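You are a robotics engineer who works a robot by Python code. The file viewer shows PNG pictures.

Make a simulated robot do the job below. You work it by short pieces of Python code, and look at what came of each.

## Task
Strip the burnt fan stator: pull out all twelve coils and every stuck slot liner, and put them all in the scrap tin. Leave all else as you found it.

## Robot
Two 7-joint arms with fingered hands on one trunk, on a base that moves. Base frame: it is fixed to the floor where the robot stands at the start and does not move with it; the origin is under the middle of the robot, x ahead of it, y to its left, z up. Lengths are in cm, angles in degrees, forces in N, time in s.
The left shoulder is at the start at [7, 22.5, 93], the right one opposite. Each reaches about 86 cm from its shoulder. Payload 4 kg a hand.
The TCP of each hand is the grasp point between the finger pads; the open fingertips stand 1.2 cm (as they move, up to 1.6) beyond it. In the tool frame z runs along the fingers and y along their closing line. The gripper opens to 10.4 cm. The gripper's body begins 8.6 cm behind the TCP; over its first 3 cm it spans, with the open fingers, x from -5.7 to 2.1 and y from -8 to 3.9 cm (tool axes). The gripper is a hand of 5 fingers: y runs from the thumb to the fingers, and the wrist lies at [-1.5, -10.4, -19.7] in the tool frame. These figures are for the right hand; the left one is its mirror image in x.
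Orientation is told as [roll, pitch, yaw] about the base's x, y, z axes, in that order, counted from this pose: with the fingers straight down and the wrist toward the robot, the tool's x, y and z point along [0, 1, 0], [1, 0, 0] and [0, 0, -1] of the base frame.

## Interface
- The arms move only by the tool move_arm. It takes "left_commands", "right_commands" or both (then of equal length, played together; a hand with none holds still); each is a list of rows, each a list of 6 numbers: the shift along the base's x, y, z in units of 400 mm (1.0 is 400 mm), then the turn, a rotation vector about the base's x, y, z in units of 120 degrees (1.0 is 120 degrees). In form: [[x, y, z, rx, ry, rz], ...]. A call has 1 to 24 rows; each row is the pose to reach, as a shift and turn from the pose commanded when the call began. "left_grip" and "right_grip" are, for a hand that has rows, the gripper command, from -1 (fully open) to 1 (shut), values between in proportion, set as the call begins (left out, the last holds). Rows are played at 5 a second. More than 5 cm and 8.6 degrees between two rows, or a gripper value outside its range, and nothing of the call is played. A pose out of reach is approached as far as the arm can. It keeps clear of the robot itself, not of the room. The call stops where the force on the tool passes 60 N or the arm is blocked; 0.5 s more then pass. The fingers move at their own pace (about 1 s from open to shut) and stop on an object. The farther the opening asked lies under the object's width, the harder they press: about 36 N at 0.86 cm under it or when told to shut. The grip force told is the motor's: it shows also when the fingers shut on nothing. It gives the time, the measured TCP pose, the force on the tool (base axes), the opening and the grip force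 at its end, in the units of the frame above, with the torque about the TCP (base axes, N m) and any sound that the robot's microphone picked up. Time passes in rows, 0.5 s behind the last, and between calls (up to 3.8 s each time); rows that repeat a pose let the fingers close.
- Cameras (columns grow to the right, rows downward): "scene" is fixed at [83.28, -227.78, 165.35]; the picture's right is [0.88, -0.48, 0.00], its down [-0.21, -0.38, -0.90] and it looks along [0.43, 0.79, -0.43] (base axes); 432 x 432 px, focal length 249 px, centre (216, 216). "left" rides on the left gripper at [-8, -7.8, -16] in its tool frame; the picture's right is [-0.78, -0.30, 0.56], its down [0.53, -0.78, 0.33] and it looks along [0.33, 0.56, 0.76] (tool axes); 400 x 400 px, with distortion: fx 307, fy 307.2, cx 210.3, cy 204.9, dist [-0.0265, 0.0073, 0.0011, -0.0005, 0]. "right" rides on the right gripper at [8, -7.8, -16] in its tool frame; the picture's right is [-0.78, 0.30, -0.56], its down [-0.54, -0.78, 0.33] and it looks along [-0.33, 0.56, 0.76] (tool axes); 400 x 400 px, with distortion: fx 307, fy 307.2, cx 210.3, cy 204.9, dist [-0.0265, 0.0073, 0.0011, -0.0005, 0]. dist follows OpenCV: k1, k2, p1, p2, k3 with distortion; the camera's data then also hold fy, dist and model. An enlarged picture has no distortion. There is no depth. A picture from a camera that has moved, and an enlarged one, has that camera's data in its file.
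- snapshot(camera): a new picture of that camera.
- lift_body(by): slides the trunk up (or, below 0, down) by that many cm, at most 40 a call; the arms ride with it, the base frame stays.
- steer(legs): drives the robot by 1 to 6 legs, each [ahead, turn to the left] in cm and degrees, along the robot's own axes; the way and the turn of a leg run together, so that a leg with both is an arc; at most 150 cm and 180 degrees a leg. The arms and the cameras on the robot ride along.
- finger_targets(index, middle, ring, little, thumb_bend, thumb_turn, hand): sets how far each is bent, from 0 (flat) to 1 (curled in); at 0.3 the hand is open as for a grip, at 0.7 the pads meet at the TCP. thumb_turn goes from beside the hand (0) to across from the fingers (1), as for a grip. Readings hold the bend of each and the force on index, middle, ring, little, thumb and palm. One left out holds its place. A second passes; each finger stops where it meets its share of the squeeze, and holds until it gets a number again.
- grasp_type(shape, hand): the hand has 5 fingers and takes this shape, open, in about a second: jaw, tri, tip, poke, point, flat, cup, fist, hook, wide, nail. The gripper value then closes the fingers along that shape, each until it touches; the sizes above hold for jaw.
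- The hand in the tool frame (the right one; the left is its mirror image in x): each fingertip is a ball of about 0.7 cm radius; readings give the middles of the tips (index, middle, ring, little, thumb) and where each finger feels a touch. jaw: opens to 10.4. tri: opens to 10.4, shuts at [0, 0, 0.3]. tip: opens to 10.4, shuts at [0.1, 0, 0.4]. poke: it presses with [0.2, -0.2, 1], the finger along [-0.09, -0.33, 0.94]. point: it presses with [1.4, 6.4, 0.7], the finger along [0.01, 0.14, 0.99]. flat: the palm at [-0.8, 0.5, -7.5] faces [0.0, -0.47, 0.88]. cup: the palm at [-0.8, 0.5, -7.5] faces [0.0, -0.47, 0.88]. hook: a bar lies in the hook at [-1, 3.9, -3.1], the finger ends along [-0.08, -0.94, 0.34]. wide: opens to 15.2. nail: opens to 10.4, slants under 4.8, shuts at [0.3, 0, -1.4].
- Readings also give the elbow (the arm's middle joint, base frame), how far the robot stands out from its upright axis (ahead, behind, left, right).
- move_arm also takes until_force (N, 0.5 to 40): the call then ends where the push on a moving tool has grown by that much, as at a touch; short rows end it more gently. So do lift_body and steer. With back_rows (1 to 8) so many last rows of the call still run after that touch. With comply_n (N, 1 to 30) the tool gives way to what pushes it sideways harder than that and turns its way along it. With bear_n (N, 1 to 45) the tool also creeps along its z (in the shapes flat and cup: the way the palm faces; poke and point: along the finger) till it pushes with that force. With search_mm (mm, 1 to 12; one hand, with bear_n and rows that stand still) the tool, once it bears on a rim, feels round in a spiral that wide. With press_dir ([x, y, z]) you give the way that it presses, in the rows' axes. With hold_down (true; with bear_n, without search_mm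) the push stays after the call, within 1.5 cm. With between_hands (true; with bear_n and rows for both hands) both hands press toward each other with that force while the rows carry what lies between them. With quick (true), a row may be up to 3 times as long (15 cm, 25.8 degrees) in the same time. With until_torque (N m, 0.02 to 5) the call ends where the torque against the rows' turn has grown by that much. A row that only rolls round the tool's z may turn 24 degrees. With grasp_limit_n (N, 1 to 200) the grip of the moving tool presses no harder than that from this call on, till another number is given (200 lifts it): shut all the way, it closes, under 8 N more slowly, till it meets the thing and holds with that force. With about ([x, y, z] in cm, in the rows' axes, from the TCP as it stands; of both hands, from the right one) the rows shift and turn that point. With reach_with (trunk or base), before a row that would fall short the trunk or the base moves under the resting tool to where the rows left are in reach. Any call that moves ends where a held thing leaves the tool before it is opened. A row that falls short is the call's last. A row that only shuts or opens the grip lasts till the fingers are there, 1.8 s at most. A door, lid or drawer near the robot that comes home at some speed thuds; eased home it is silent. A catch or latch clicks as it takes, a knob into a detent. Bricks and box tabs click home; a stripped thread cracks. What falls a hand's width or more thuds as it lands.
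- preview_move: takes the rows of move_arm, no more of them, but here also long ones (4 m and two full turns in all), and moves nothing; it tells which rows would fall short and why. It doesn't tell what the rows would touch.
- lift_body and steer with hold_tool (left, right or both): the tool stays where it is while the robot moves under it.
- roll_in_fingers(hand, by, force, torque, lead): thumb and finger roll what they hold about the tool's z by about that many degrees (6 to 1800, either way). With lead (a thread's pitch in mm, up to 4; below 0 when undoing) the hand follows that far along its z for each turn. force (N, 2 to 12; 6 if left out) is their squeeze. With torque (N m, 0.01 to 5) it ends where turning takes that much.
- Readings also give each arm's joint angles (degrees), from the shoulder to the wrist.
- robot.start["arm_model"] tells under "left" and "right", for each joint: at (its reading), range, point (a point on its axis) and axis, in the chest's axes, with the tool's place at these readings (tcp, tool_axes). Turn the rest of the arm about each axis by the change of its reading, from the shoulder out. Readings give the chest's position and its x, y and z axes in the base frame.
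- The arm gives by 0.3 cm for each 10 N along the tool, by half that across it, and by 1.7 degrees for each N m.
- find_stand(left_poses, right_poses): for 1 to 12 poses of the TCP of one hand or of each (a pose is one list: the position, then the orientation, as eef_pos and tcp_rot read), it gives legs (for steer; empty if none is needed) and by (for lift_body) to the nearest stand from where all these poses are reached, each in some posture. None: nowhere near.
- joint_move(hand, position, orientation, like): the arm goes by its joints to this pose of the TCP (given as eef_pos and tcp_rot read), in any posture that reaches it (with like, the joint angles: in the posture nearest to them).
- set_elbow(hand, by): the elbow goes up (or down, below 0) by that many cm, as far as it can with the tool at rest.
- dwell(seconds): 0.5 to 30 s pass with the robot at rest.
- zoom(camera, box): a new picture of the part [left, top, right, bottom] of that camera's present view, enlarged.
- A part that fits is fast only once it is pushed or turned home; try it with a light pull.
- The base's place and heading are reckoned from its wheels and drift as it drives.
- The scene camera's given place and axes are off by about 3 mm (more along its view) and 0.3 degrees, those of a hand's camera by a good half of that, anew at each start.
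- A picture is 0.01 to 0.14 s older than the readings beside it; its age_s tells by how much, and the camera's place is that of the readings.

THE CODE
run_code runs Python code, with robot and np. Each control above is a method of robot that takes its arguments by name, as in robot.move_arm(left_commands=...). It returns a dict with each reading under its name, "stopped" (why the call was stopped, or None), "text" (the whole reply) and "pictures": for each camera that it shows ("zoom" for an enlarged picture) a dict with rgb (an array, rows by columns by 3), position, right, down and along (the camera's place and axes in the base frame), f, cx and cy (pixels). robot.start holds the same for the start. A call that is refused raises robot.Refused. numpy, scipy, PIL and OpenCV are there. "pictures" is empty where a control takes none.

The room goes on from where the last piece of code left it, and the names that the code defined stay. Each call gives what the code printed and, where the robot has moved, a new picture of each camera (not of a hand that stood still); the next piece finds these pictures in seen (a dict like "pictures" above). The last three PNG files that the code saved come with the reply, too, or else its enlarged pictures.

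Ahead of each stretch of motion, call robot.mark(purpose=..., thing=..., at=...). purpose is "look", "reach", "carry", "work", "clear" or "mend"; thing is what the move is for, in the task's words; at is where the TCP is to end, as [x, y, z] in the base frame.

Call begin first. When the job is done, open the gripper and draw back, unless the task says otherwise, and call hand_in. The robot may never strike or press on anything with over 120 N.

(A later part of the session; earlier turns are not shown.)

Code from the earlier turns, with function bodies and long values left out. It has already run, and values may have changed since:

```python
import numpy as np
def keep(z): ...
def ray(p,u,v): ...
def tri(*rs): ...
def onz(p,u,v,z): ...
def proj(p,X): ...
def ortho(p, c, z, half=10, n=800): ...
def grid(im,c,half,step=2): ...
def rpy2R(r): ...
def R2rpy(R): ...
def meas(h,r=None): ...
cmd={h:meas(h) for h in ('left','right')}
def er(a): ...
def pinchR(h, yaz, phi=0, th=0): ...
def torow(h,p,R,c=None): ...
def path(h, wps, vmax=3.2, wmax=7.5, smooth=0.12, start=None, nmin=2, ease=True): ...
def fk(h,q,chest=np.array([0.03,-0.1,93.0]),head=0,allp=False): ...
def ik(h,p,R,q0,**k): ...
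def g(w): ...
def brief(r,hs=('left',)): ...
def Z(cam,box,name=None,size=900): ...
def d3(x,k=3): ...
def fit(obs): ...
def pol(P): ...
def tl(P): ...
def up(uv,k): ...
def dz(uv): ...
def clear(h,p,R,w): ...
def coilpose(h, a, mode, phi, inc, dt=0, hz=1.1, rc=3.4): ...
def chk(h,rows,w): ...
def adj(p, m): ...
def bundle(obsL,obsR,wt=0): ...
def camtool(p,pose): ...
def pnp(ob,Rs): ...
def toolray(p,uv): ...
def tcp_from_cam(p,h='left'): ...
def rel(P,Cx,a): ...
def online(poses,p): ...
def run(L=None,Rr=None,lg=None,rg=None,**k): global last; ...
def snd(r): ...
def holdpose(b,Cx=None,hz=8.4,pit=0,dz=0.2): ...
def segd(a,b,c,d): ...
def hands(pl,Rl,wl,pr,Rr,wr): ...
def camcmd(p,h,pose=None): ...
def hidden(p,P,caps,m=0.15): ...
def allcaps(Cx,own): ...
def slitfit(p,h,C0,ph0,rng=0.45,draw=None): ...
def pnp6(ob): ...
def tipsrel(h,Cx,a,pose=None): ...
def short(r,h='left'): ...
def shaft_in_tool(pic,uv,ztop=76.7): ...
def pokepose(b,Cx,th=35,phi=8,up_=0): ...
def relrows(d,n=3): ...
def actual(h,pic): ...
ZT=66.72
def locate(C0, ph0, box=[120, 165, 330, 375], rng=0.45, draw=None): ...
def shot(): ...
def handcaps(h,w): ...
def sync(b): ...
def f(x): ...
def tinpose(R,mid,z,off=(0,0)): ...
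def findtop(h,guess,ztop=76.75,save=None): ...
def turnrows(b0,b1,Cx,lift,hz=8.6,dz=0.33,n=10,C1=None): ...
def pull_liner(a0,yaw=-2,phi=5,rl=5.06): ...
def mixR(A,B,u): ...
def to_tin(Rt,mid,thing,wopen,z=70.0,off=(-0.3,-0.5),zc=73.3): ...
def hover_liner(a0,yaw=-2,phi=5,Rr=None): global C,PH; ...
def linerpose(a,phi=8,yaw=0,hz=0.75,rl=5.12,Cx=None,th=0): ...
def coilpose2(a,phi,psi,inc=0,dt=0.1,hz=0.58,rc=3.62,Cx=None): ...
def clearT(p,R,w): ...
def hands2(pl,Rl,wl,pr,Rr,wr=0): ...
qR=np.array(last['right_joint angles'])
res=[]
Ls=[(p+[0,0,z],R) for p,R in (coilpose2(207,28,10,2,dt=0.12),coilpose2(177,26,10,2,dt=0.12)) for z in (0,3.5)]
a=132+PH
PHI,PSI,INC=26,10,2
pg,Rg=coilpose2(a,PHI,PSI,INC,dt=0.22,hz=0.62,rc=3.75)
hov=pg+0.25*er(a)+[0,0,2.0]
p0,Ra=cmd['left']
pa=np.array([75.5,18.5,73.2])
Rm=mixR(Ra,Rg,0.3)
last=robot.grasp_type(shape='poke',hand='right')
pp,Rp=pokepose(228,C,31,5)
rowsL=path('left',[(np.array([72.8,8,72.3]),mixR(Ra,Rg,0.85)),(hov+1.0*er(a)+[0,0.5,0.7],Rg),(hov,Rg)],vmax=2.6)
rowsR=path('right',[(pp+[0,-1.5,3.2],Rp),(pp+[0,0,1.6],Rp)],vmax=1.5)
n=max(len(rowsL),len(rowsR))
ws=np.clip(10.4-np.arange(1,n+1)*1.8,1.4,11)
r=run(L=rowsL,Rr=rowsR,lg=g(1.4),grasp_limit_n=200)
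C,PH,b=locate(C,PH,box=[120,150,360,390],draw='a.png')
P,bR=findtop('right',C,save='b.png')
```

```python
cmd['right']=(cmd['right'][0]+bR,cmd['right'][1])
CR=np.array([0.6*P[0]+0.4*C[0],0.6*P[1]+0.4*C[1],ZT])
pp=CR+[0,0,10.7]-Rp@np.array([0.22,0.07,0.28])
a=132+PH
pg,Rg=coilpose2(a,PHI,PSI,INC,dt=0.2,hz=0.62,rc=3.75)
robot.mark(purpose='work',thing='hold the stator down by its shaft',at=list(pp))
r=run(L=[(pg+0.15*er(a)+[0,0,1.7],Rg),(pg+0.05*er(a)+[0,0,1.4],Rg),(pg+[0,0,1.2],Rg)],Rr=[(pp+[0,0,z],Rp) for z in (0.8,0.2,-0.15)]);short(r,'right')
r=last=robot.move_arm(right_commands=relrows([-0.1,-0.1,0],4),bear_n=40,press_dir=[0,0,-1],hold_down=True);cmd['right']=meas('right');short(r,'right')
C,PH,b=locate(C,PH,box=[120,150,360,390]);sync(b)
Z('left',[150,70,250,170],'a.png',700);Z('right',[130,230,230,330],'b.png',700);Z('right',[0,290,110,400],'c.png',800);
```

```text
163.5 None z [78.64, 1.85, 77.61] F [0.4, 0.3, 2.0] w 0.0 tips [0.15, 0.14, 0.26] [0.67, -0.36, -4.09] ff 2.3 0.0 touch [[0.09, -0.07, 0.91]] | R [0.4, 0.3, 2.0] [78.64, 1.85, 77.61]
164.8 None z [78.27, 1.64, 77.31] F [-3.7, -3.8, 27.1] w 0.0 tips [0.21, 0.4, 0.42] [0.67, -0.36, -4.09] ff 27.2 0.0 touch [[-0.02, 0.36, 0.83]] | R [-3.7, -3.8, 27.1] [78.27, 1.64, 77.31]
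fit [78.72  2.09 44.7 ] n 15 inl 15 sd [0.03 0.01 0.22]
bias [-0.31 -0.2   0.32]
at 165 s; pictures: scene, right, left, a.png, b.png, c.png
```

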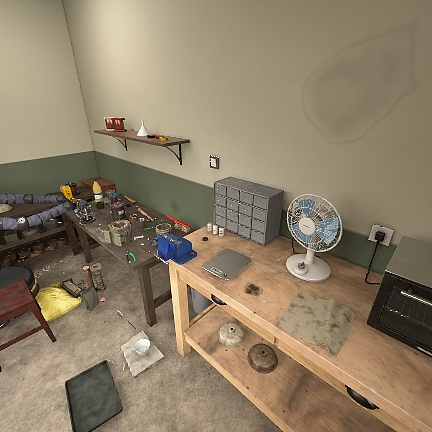

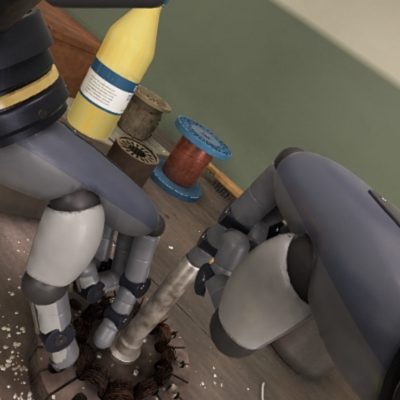

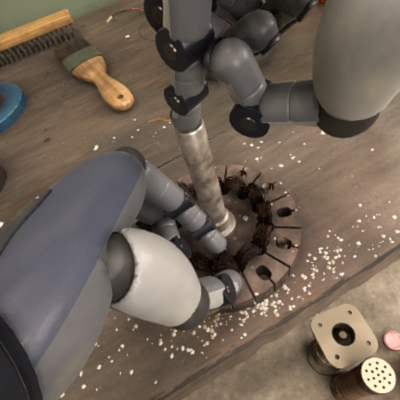

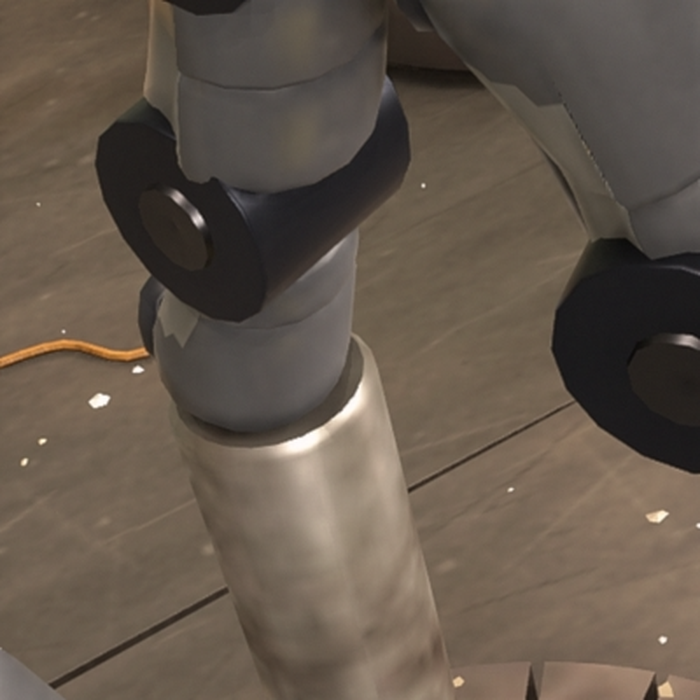

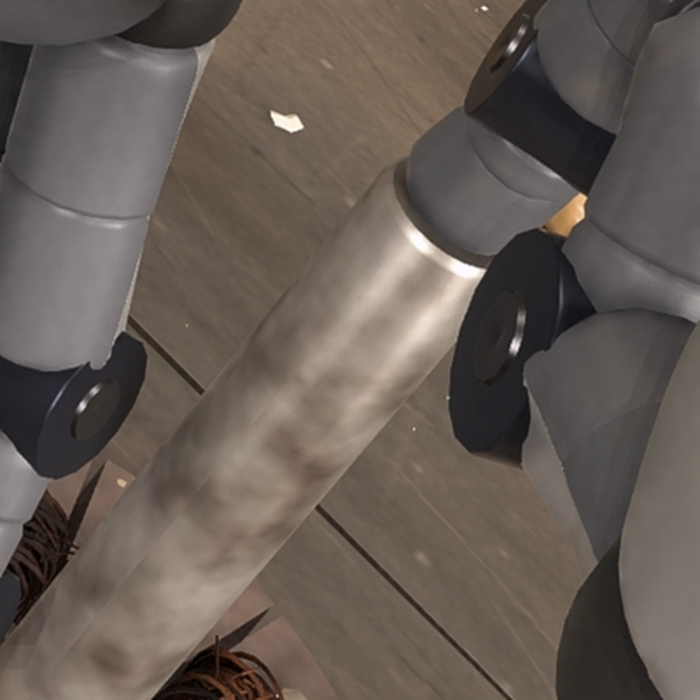

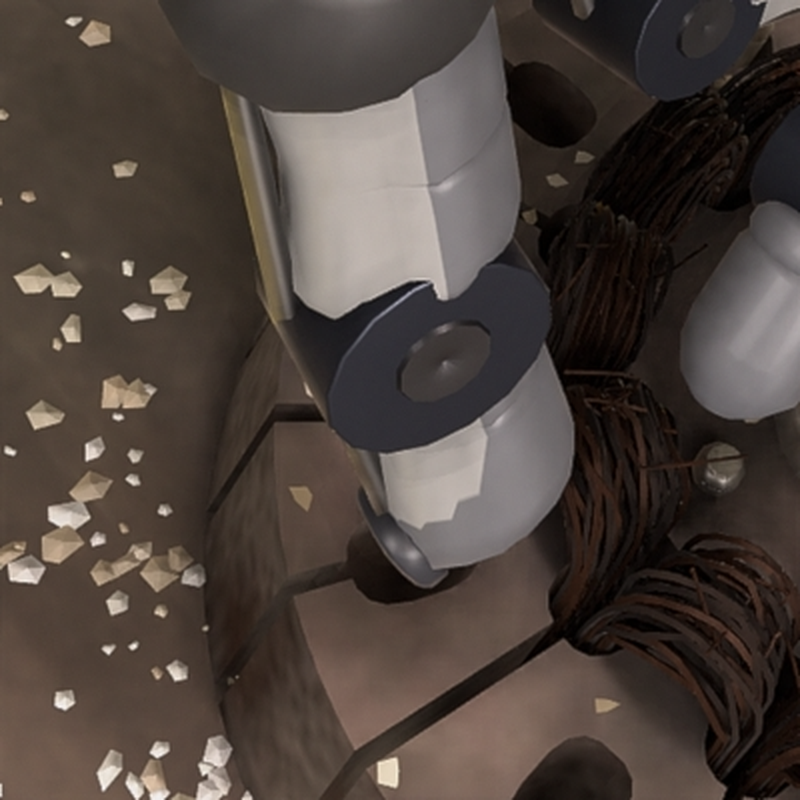

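```python
r=last=robot.move_arm(right_commands=relrows([-0.25,-0.22,0],3),bear_n=40,press_dir=[0,0,-1],hold_down=True);cmd['right']=meas('right');short(r,'right')
C,PH,b=locate(C,PH,box=[120,150,360,390]);sync(b)
a=132+PH
pg,Rg=coilpose2(a,PHI,PSI,INC,dt=0.15,hz=0.58,rc=3.72)
robot.mark(purpose='reach',thing='coil',at=list(pg))
r=run(L=[(pg+[0,0,z],Rg) for z in (1.2,0.7,0.25,0)]);short(r)
print(tipsrel('left',C,a,meas('left')))
Z('left',[170,200,270,300],'a.png',800);Z('right',[10,310,100,400],'b.png',800);
```

```text
165.9 None z [78.26, 1.43, 77.25] F [-2.0, -2.4, 36.0] w 0.0 tips [0.07, 0.6, 0.5] [0.67, -0.36, -4.09] ff 36.1 0.0 touch [[0.02, 0.54, 0.89]] | R [-2.0, -2.4, 36.0] [78.26, 1.43, 77.25]
fit [78.79  2.22 44.85] n 16 inl 16 sd [0.03 0.01 0.22]
bias [-0.    0.15  0.12]
167.2 None z [74.98, 2.68, 67.94] F [0.8, 0.1, 7.2] w 1.36 tips [-0.06, 1.43, 0.41] [0.06, -1.5, 0.35] ff 4.5 3.3 touch [[0.44, 1.48, 1.08], [-0.04, -1.74, 1.17]] | R [4.9, -0.2, 39.2] [78.31, 1.67, 77.16]
[array([ 2.36, -0.27,  0.94]), array([5.27, 0.11, 0.81])]
at 167 s; pictures: scene, left, a.png, b.png
```

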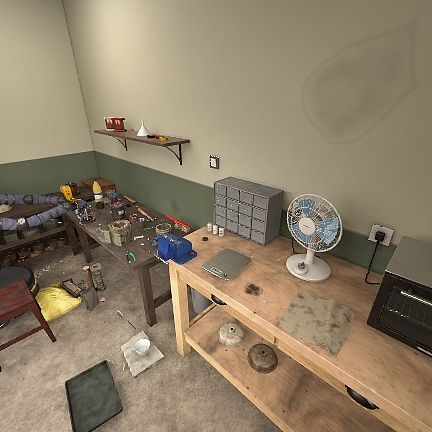

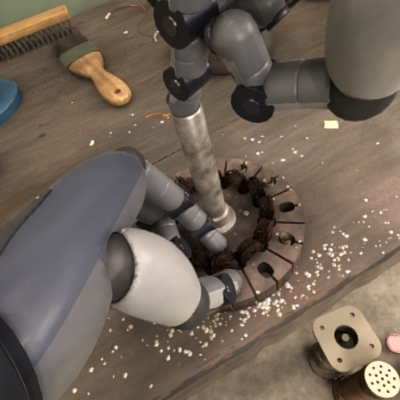

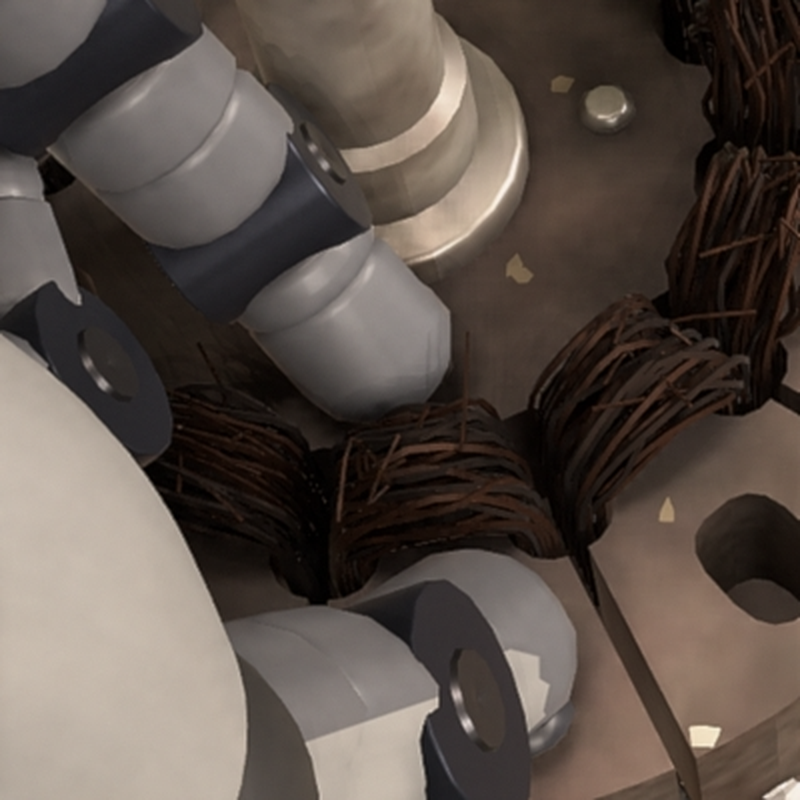

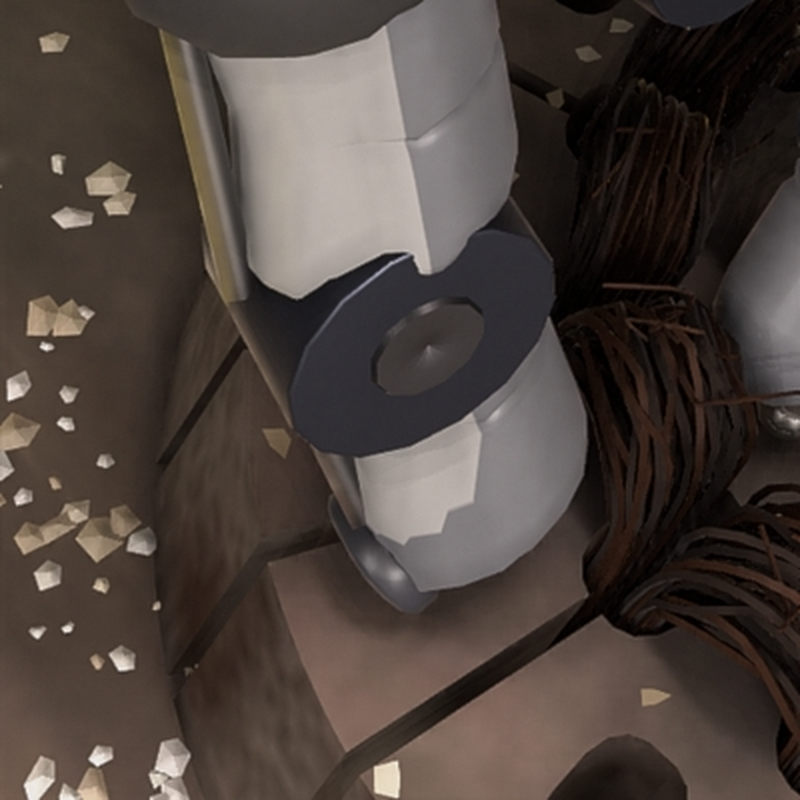

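```python
pc=pg-0.12*er(a)+0.03*er(a+90)
r=run(L=[((pg+pc)/2,Rg)]+[(pc,Rg)]*4,lg=1,grasp_limit_n=200);short(r);print(r['left_grip_force'])
def touchrel(r,a,h='left'):
    p,R=meas(h,r);return [rel(p+R@np.array(t),C,a).tolist() for t in (r.get(h+'_touch') or []) if t]
print(tipsrel('left',C,a,meas('left')),touchrel(r,a))
Z('left',[170,200,270,300],'a.png',800);Z('right',[10,310,100,400],'b.png',800);
```

```text
168.7 None z [75.03, 2.55, 67.99] F [-2.4, 0.7, 6.5] w 0.17 tips [-0.1, 0.94, 0.38] [0.05, -0.78, 0.17] ff 38.6 33.0 touch [[0.03, 0.62, 0.67], [-0.01, -0.35, 0.23]] | R [8.5, 1.9, 38.9] [78.41, 1.75, 77.28]
35.7
[array([ 2.79, -0.04,  1.02]), array([4.52, 0.04, 1.06])] [[3.08, 0.03, 0.68], [4.08, 0.04, 1.05]]
at 169 s; pictures: scene, left, a.png, b.png
```

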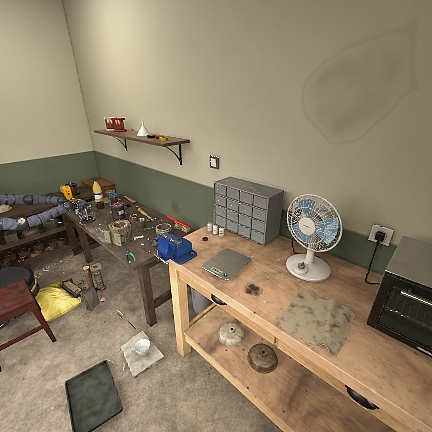

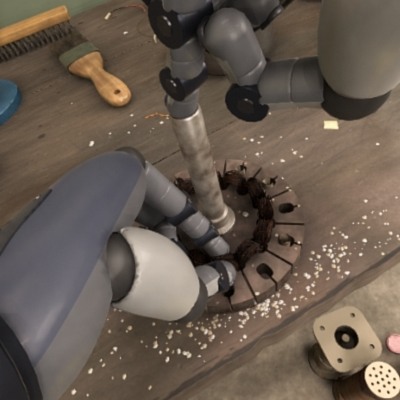

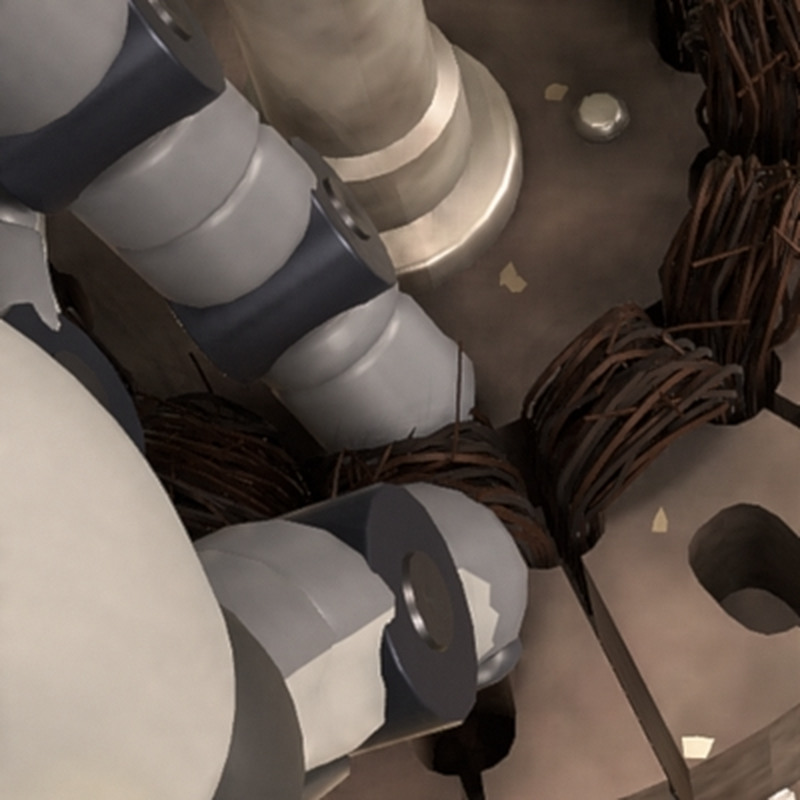

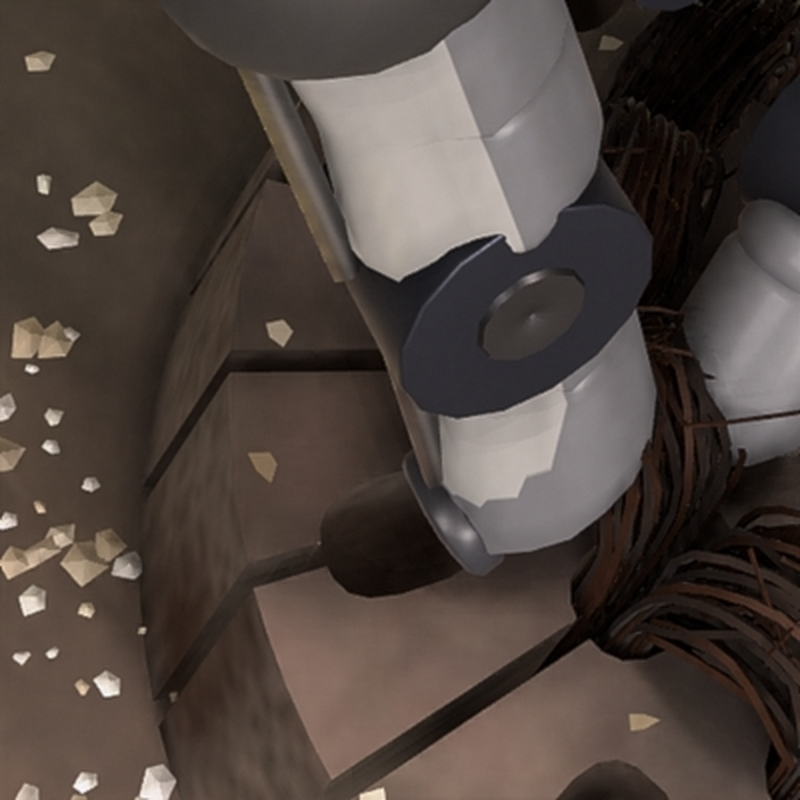

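```python
robot.mark(purpose='work',thing='pull out a coil',at=list(pc+[0,0,3.6]))
p0=pc+np.array([-0.1,0.03,0])
r=run(L=[(p0+[0,0,z],Rg) for z in (1.7,3.4,3.8)]);short(r);print(r['left_grip_force'],r['text'][-300:])
Z('left',[150,170,290,310],'a.png',800);Z('right',[10,290,120,400],'b.png',800);
```

```text
169.9 stopped in row 3 (left hand): the held thing left the tool; the comman z [74.9, 2.96, 71.14] F [-0.5, -0.2, -0.2] w 0.29 tips [-0.65, -1.73, -0.83] [0.5, 1.1, -0.74] ff 0.0 0.0 touch [] | R [6.4, 1.9, 40.5] [78.55, 1.75, 77.23]
36.0 51.3]
robot x, y, heading: [0.25, 0.02, 0.0]
stands out: [82.8, 27.0, 37.8, 32.8]
chest position: [-0.36, -0.09, 93.16]
chest axes: [[1.0, 0.0002, 0.0053], [-0.0002, 1.0, 0.0], [-0.0053, 0.0, 1.0]]
stopped in row 3 (left hand): the held thing left the tool; the commanded pose is now the measured one
at 170 s; pictures: scene, left, a.png, b.png
```

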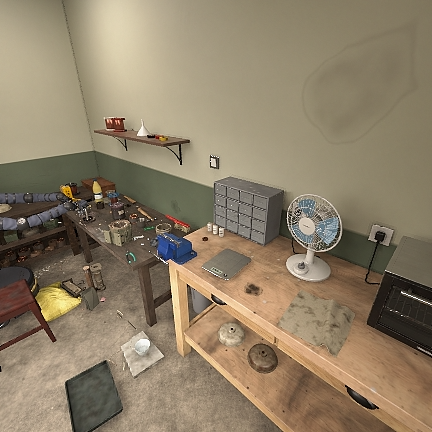

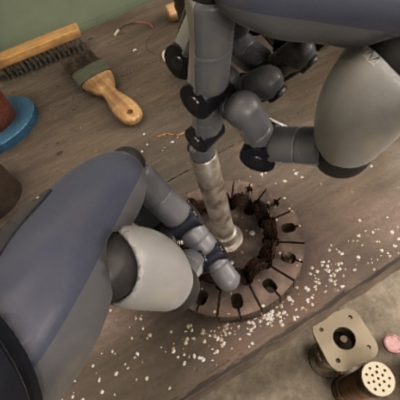

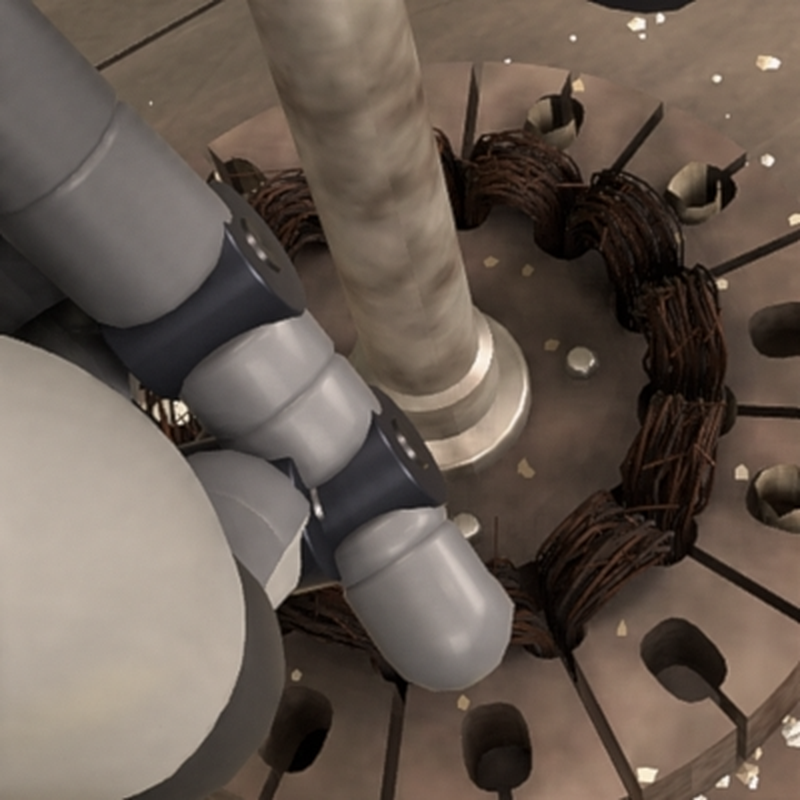

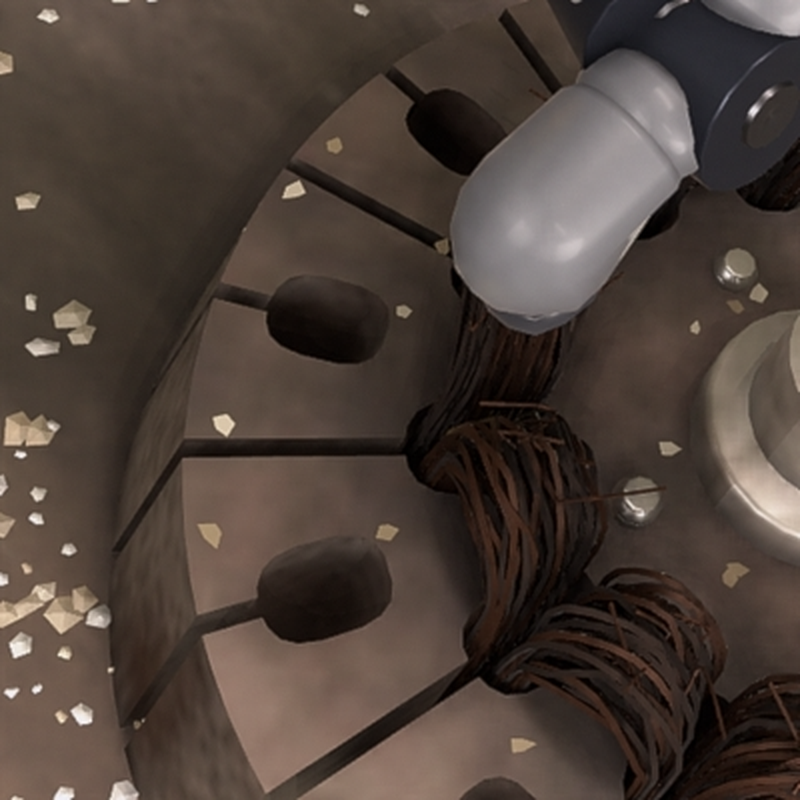

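```python
cmd['left']=(meas('left')[0],Rg)
C,PH,b=locate(C,PH,box=[120,150,360,390]);sync(b)
a=102+PH
for phi,psi in ((30,8),(36,5),(42,3)):
    pg,Rg2=coilpose2(a,phi,psi,2,dt=0.15,hz=0.58,rc=3.72)
    q,e=ik('left',pg,Rg2,np.array(last['left_joint angles']));pts=fk('left',q,allp=True)[2]
    print(phi,q.round(),round(e,2),round(np.linalg.norm(pts[5]-pts[1]),1),clearT(pg,Rg2,1.4)[0].min().round(2),clearT(pg,Rg2,1.4)[1][8:].min().round(2),hands2(pg,Rg2,1,*cmd['right']),hands2(pg+[0,0,3.5],Rg2,1,*cmd['right']))
    print(robot.preview_move(left_commands=[torow('left',pg+[0,0,2],Rg2),torow('left',pg,Rg2)])['text'][:200])
Z('left',[230,190,300,260],'a.png',900);Z('left',[220,240,290,310],'b.png',900);Z('right',[100,310,190,400],'c.png',900);
```

```text
fit [78.66  2.17 44.7 ] n 17 inl 17 sd [0.03 0.01 0.18]
bias [ 0.02 -0.01  0.02]
30 [ 78.  -0. -41.   8.  83. -59. -24.] 0.11 64.1 0.19 1.69 (3.0, 20, 0) (1.9, 3, 0)
left hand would fall short: row 2 (row 2: the arm is stretched; short by 1.5 cm and 0.0 degrees; the last pose is in reach with the trunk moved by -5.0 cm; with reach_with the robot looks for a place 
36 [ 78.   1. -38.   7.  87. -61. -28.] 1.3 64.1 0.17 1.02 (3.7, 20, 0) (2.3, 3, 0)
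left hand would fall short: row 1, 2 (row 1: the arm is stretched; short by 0.5 cm and 6.0 degrees; no clear posture reaches the last pose from here; it does with the base 10.0 cm ahead and 0.0 to the
42 [ 77.   2. -35.   7.  90. -63. -29.] 2.38 64.1 0.16 0.33 (4.4, 20, 1) (2.7, 3, 0)
left hand would fall short: row 1, 2 (row 1: the arm is stretched; short by 0.7 cm and 11.0 degrees; no clear posture reaches the last pose from here; it does with the base 10.0 cm ahead and 0.0 to th
at 170 s; pictures: scene, a.png, b.png, c.png
```

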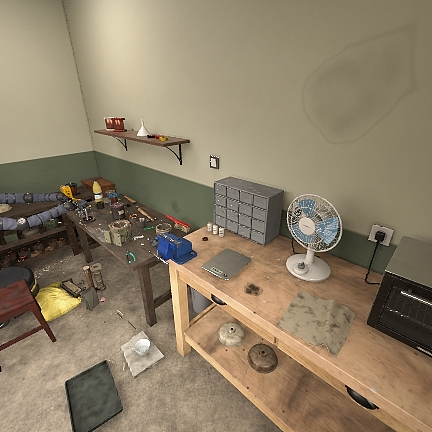

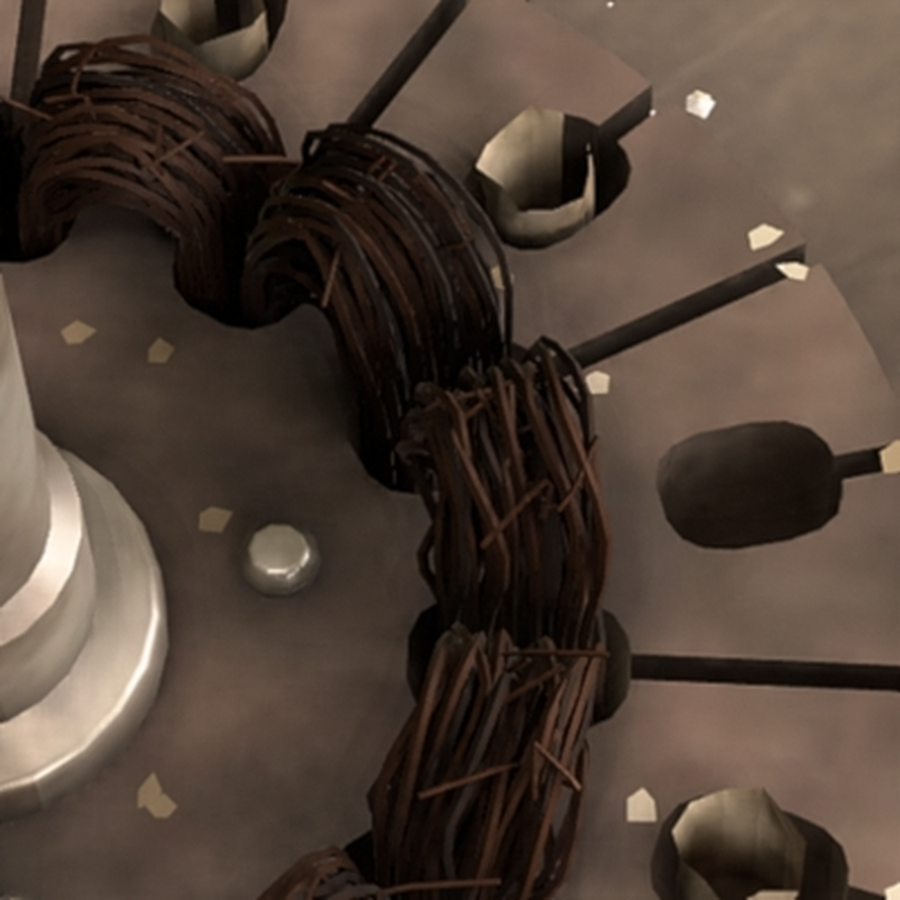

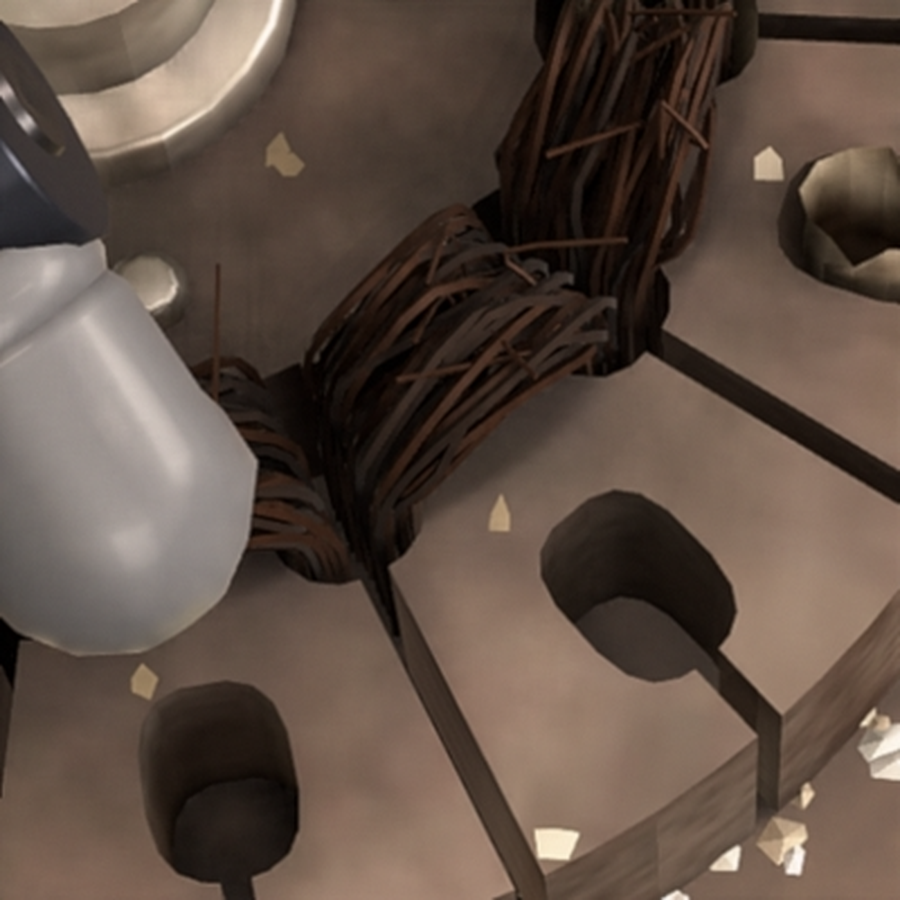

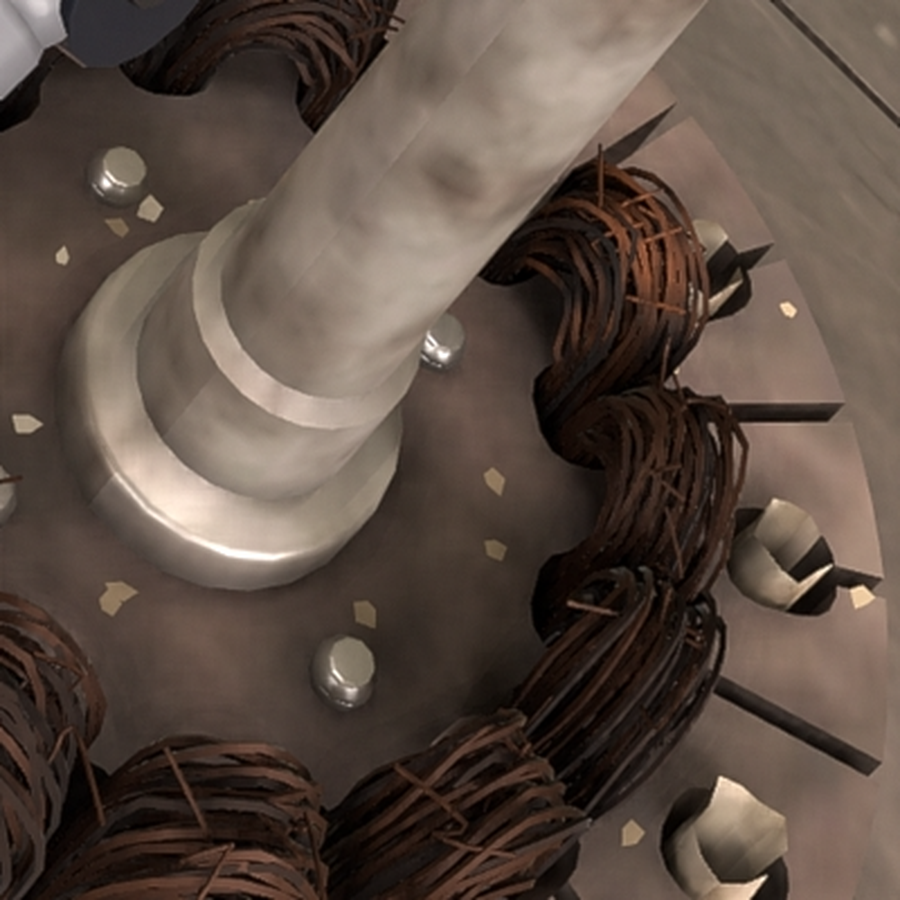

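```python
a=162+PH
for phi,psi in ((30,6),(35,5),(40,3),(45,0)):
    pg,Rg2=coilpose2(a,phi,psi,2,dt=0.15,hz=0.58,rc=3.72)
    q,e=ik('left',pg,Rg2,np.array(last['left_joint angles']));pts=fk('left',q,allp=True)[2]
    print(phi,q.round(),round(e,2),round(np.linalg.norm(pts[5]-pts[1]),1),clearT(pg,Rg2,1.4)[0].min().round(2),clearT(pg,Rg2,1.4)[1][8:].min().round(2),hands2(pg,Rg2,1,*cmd['right']),hands2(pg+[0,0,3.5],Rg2,1,*cmd['right']))
    print(robot.preview_move(left_commands=[torow('left',pg+[0,0,2],Rg2),torow('left',pg,Rg2)])['text'][:200])
```

```text
30 [ 69.  10. -70.  63.  26. -64.  99.] 0.0 56.7 0.13 1.69 (1.2, 22, 22) (1.5, 22, 22)
every row is in reach
left fingertips at the last pose, as now bent (base frame): [[74.1, -0.3, 68.1], [73.2, 3.7, 71.8], [72.0, 4.9, 71.5], [71.3, 6.0, 71.4], [76.1, 2.0, 67.5]]
35 [ 66.  12. -67.  66.  24. -60. 100.] 0.0 55.8 0.16 1.13 (1.6, 22, 22) (1.7, 22, 22)
every row is in reach
left fingertips at the last pose, as now bent (base frame): [[74.0, -0.2, 68.1], [73.1, 4.1, 71.4], [71.9, 5.3, 71.0], [71.2, 6.4, 70.8], [76.1, 2.0, 67.4]]
40 [ 63.  14. -63.  68.  22. -55.  99.] 0.0 55.2 0.14 0.56 (2.6, 22, 22) (2.3, 3, 5)
every row is in reach
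left fingertips at the last pose, as now bent (base frame): [[73.9, -0.1, 68.0], [73.0, 4.5, 71.0], [71.9, 5.7, 70.4], [71.3, 6.9, 70.1], [76.1, 2.1, 67.3]]
45 [ 59.  15. -59.  70.  22. -48.  96.] 0.0 54.9 0.09 -0.01 (4.2, 22, 22) (2.5, 3, 5)
every row is in reach
left fingertips at the last pose, as now bent (base frame): [[73.9, 0.1, 68.0], [73.1, 5.0, 70.6], [72.1, 6.2, 69.9], [71.5, 7.3, 69.5], [76.1, 2.1, 67.3]]
at 170 s; pictures: scene
```

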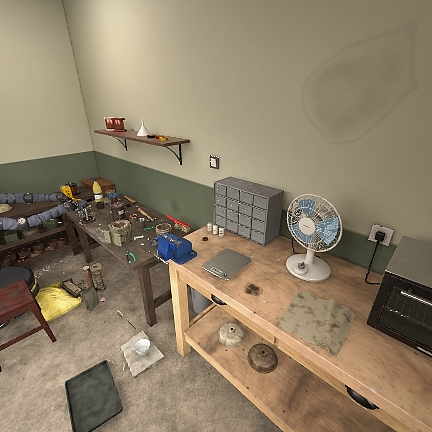

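```python
PHI,PSI,INC=36,5,2
pg,Rg2=coilpose2(a,PHI,PSI,INC,dt=0.15,hz=0.58,rc=3.72)
robot.mark(purpose='mend',thing='grip the next coil after the slip',at=list(pg))
p0,Ra=cmd['left']
rows=path('left',[((p0+pg+[0,0,2.2])/2+0.5*er(a-15),mixR(Ra,Rg2,.5)),(pg+0.15*er(a)+[0,0,1.9],Rg2)],vmax=1.0,wmax=6.5)
print(len(rows),[round(float(clearT(p,R,1.4)[0].min()),2) for p,R in rows])
r=run(L=rows,lg=g(1.4));short(r);Rg=Rg2
C,PH,b=locate(C,PH,box=[120,150,360,390]);sync(b);a=162+PH
pg,Rg=coilpose2(a,PHI,PSI,INC,dt=0.15,hz=0.56,rc=3.72)
r=run(L=[(pg+[0,0,z],Rg) for z in (1.3,0.7,0.25,0)]);short(r)
print(tipsrel('left',C,a,meas('left')),touchrel(r,a))
Z('left',[170,200,270,300],'a.png',800);Z('right',[10,310,100,400],'b.png',800);
```

```text
6 [0.39, 0.46, 0.51, 0.4, 0.32, 0.29]
172.5 None z [75.39, 0.69, 68.94] F [0.6, 0.2, -0.6] w 1.28 tips [-0.11, 1.38, 0.45] [0.01, -1.5, 0.33] ff 0.0 0.1 touch [] | R [7.2, 1.2, 39.4] [78.52, 1.72, 77.24]
fit [78.7   2.17 44.55] n 14 inl 14 sd [0.02 0.02 0.19]
bias [ 0.37 -0.01 -0.46]
173.8 None z [75.18, 0.76, 67.86] F [0.9, 1.0, 5.2] w 1.31 tips [-0.14, 1.36, 0.41] [0.01, -1.5, 0.33] ff 5.1 0.4 touch [[0.5, 1.4, 1.1], [0.68, -1.94, 0.86]] | R [7.1, 0.9, 39.6] [78.51, 1.72, 77.24]
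[array([ 2.38, -0.09,  0.95]), array([5.24, 0.01, 0.81])] [[2.32, -0.2, 0.02], [5.67, -0.18, -0.03]]
at 174 s; pictures: scene, left, a.png, b.png
```

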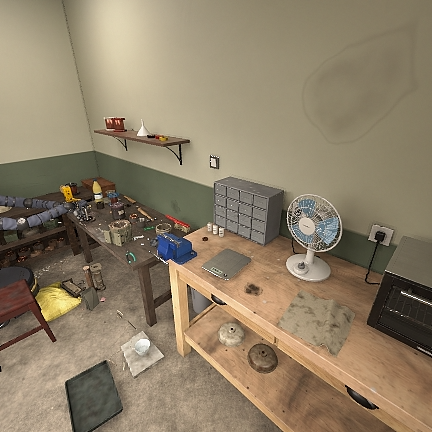

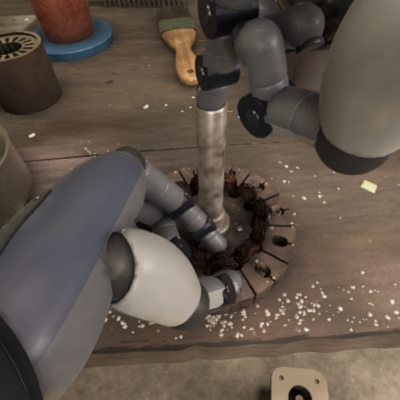

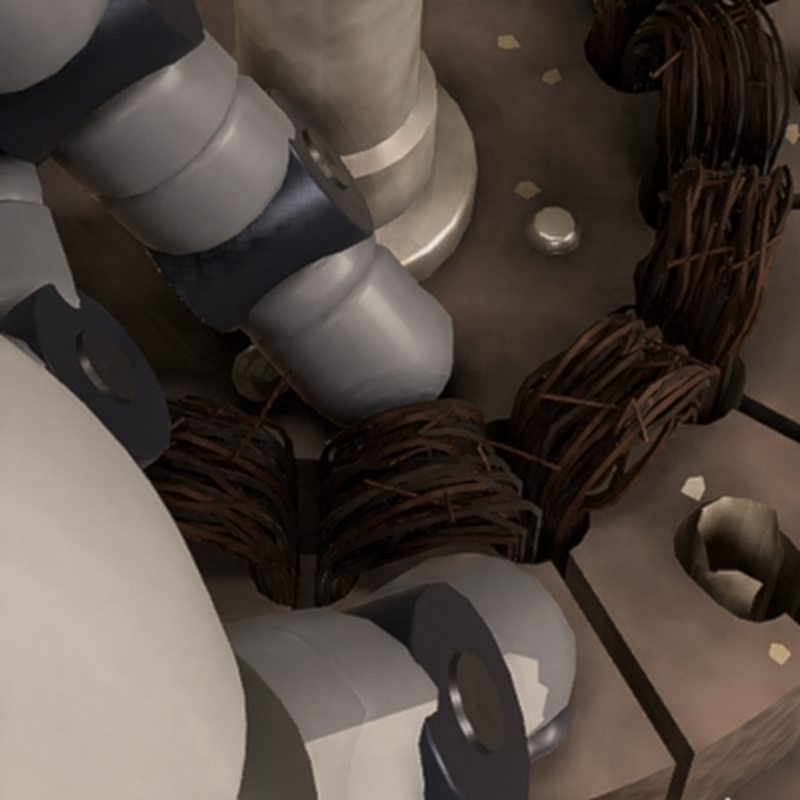

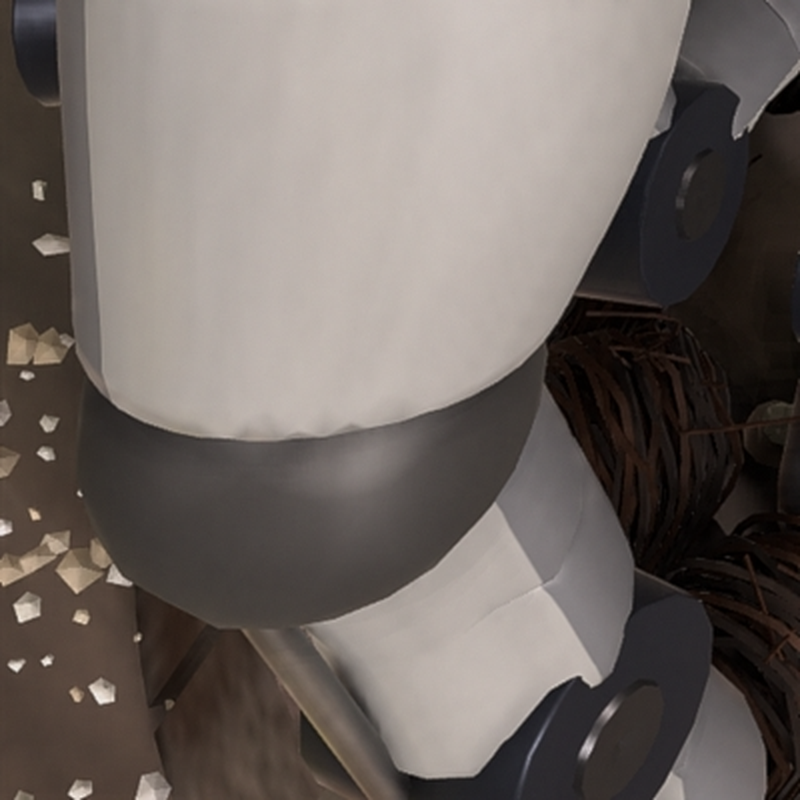

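```python
pc,Rg=coilpose2(a,PHI,PSI,6,dt=0.12,hz=0.5,rc=3.62)
r=run(L=[((pg+pc)/2,Rg)]+[(pc,Rg)]*4,lg=1,grasp_limit_n=200)
def rep(r,a):
    F=np.array(r['left_wrist_force']);p=meas('left',r)[0]
    print(r['t'],r['stopped'] and r['stopped'][:60],r.get('heard'),'p',rel(p,C,a),'F',np.round([F@er(a),F@er(a+90),F[2]],1),'gf',r['left_grip_force'],'ff',r['left_finger forces'][0],r['left_finger forces'][4],'tips',[t.tolist() for t in tipsrel('left',C,a,meas('left',r))],'touch',touchrel(r,a),'tool',r['left_fingertips'][0],r['left_fingertips'][4],'R',r['right_wrist_force'])
rep(r,a)
robot.mark(purpose='work',thing='rock a coil loose and pull it out',at=list(pc+[0,0,3.6]))
for d in (0.9,1.6):
    r=run(L=path('left',[(pc+d*er(a)+[0,0,0.35],Rg)],vmax=0.6,ease=False,nmin=1));rep(r,a)
    if r['stopped'] or r.get('heard'):break
Z('left',[170,200,270,300],'a.png',800);Z('right',[10,310,100,400],'b.png',800);
```

```text
175.3 None None p [ 3.7  -0.36  1.09] F [ 1.5 -2.8  5.2] gf 35.9 ff 34.8 33.6 tips [[2.75, -0.19, 0.93], [4.47, -0.06, 0.95]] touch [[2.97, -0.12, 0.7], [4.22, -0.1, 0.4]] tool [-0.05, 0.91, 0.36] [-0.15, -0.8, 0.18] R [6.9, 1.3, 39.7]
176.1 None None p [ 4.16 -0.26  1.14] F [-8.3  3.4  0.3] gf 36.2 ff 39.7 22.7 tips [[2.68, 0.01, 0.96], [4.47, -0.28, 1.02]] touch [[2.91, -0.12, 0.81], [4.22, -0.17, 0.54]] tool [-0.14, 1.42, 0.52] [0.09, -0.31, 0.04] R [4.4, 0.9, 40.5]
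177.1 None None p [ 4.77 -0.32  1.01] F [-13.6   5.   -1. ] gf 36.0 ff 34.2 17.3 tips [[2.84, -0.24, 0.82], [4.51, -0.29, 1.15]] touch [[3.02, -0.2, 0.75], [3.98, -0.43, 1.28]] tool [0.02, 1.88, 0.49] [-0.11, 0.27, -0.06] R [4.3, 0.8, 40.5]
at 177 s; pictures: scene, left, a.png, b.png
```

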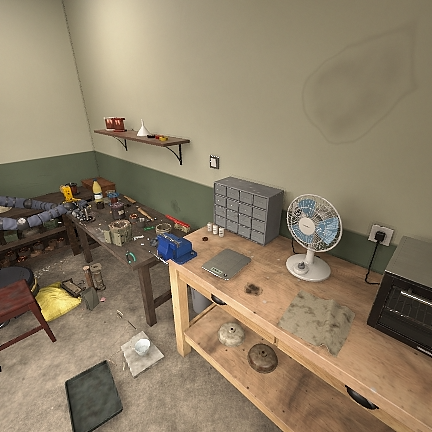

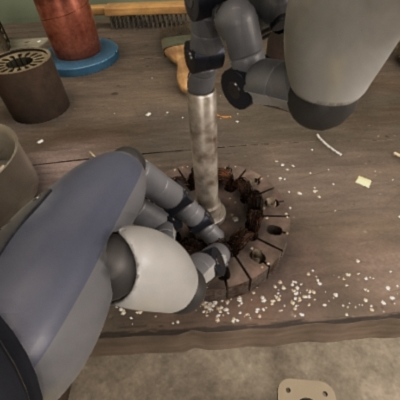

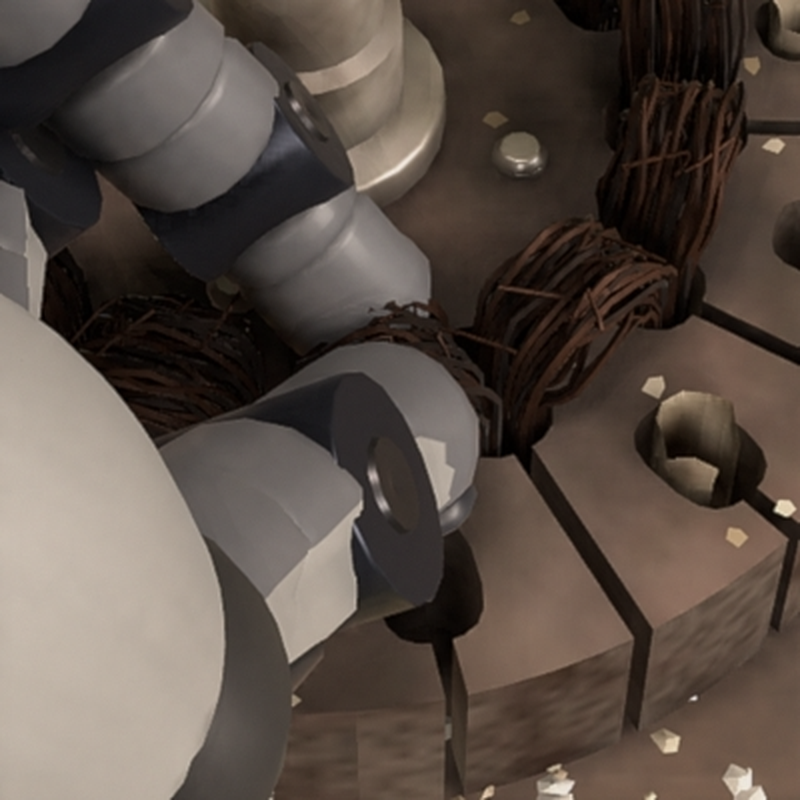

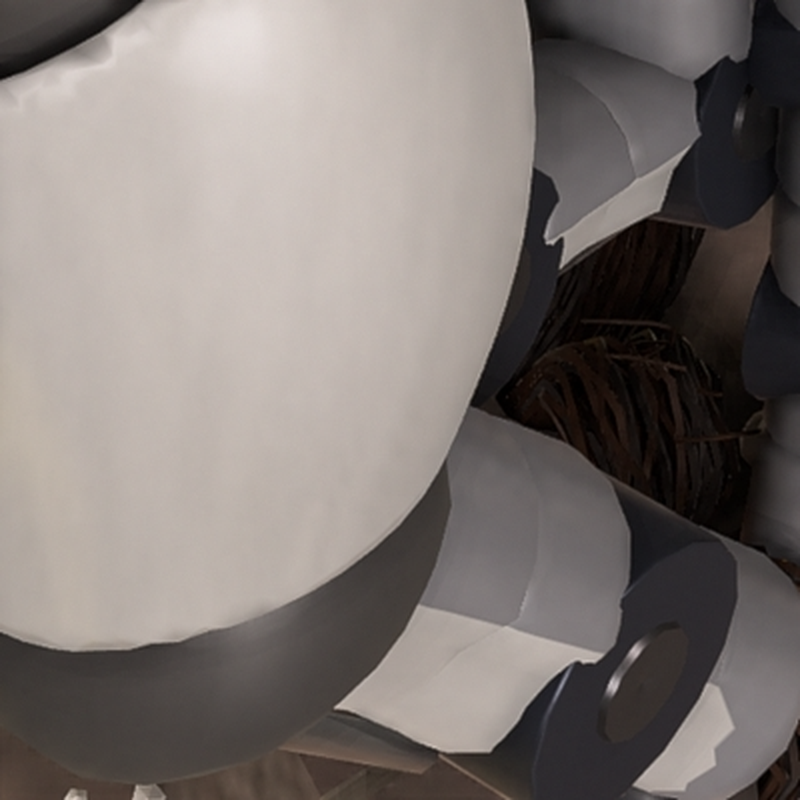

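```python
e_,t_=er(a),er(a+90);zz=np.array([0,0,0.6])
rows=[]
for k in range(3):
    rows+=[(pc+0.4*e_+0.6*t_*0.5+zz,Rg),(pc-0.6*e_+zz,Rg),(pc-0.6*e_-0.5*t_+zz,Rg),(pc+0.4*e_-0.8*t_+zz,Rg),(pc+1.3*e_+zz,Rg),(pc+1.2*e_+0.4*t_+zz,Rg)]
rows+=[(pc+0.4*e_+zz*0.5,Rg),(pc-0.05*e_-[0,0,0.1],Rg)]
r=run(L=rows);rep(r,a)
Z('left',[170,200,270,300],'a.png',800);
```

```text
181.8 None None p [ 4.03 -0.34  1.21] F [ 9.2 -4.9  9.3] gf 36.5 ff 25.1 40.2 tips [[2.66, -0.19, 1.16], [4.47, -0.18, 1.14]] touch [[3.04, -0.21, 1.15], [4.06, -0.18, 0.97]] tool [-0.1, 1.34, 0.31] [-0.09, -0.45, 0.09] R [10.1, 2.2, 39.2]
at 182 s; pictures: scene, left, a.png
```

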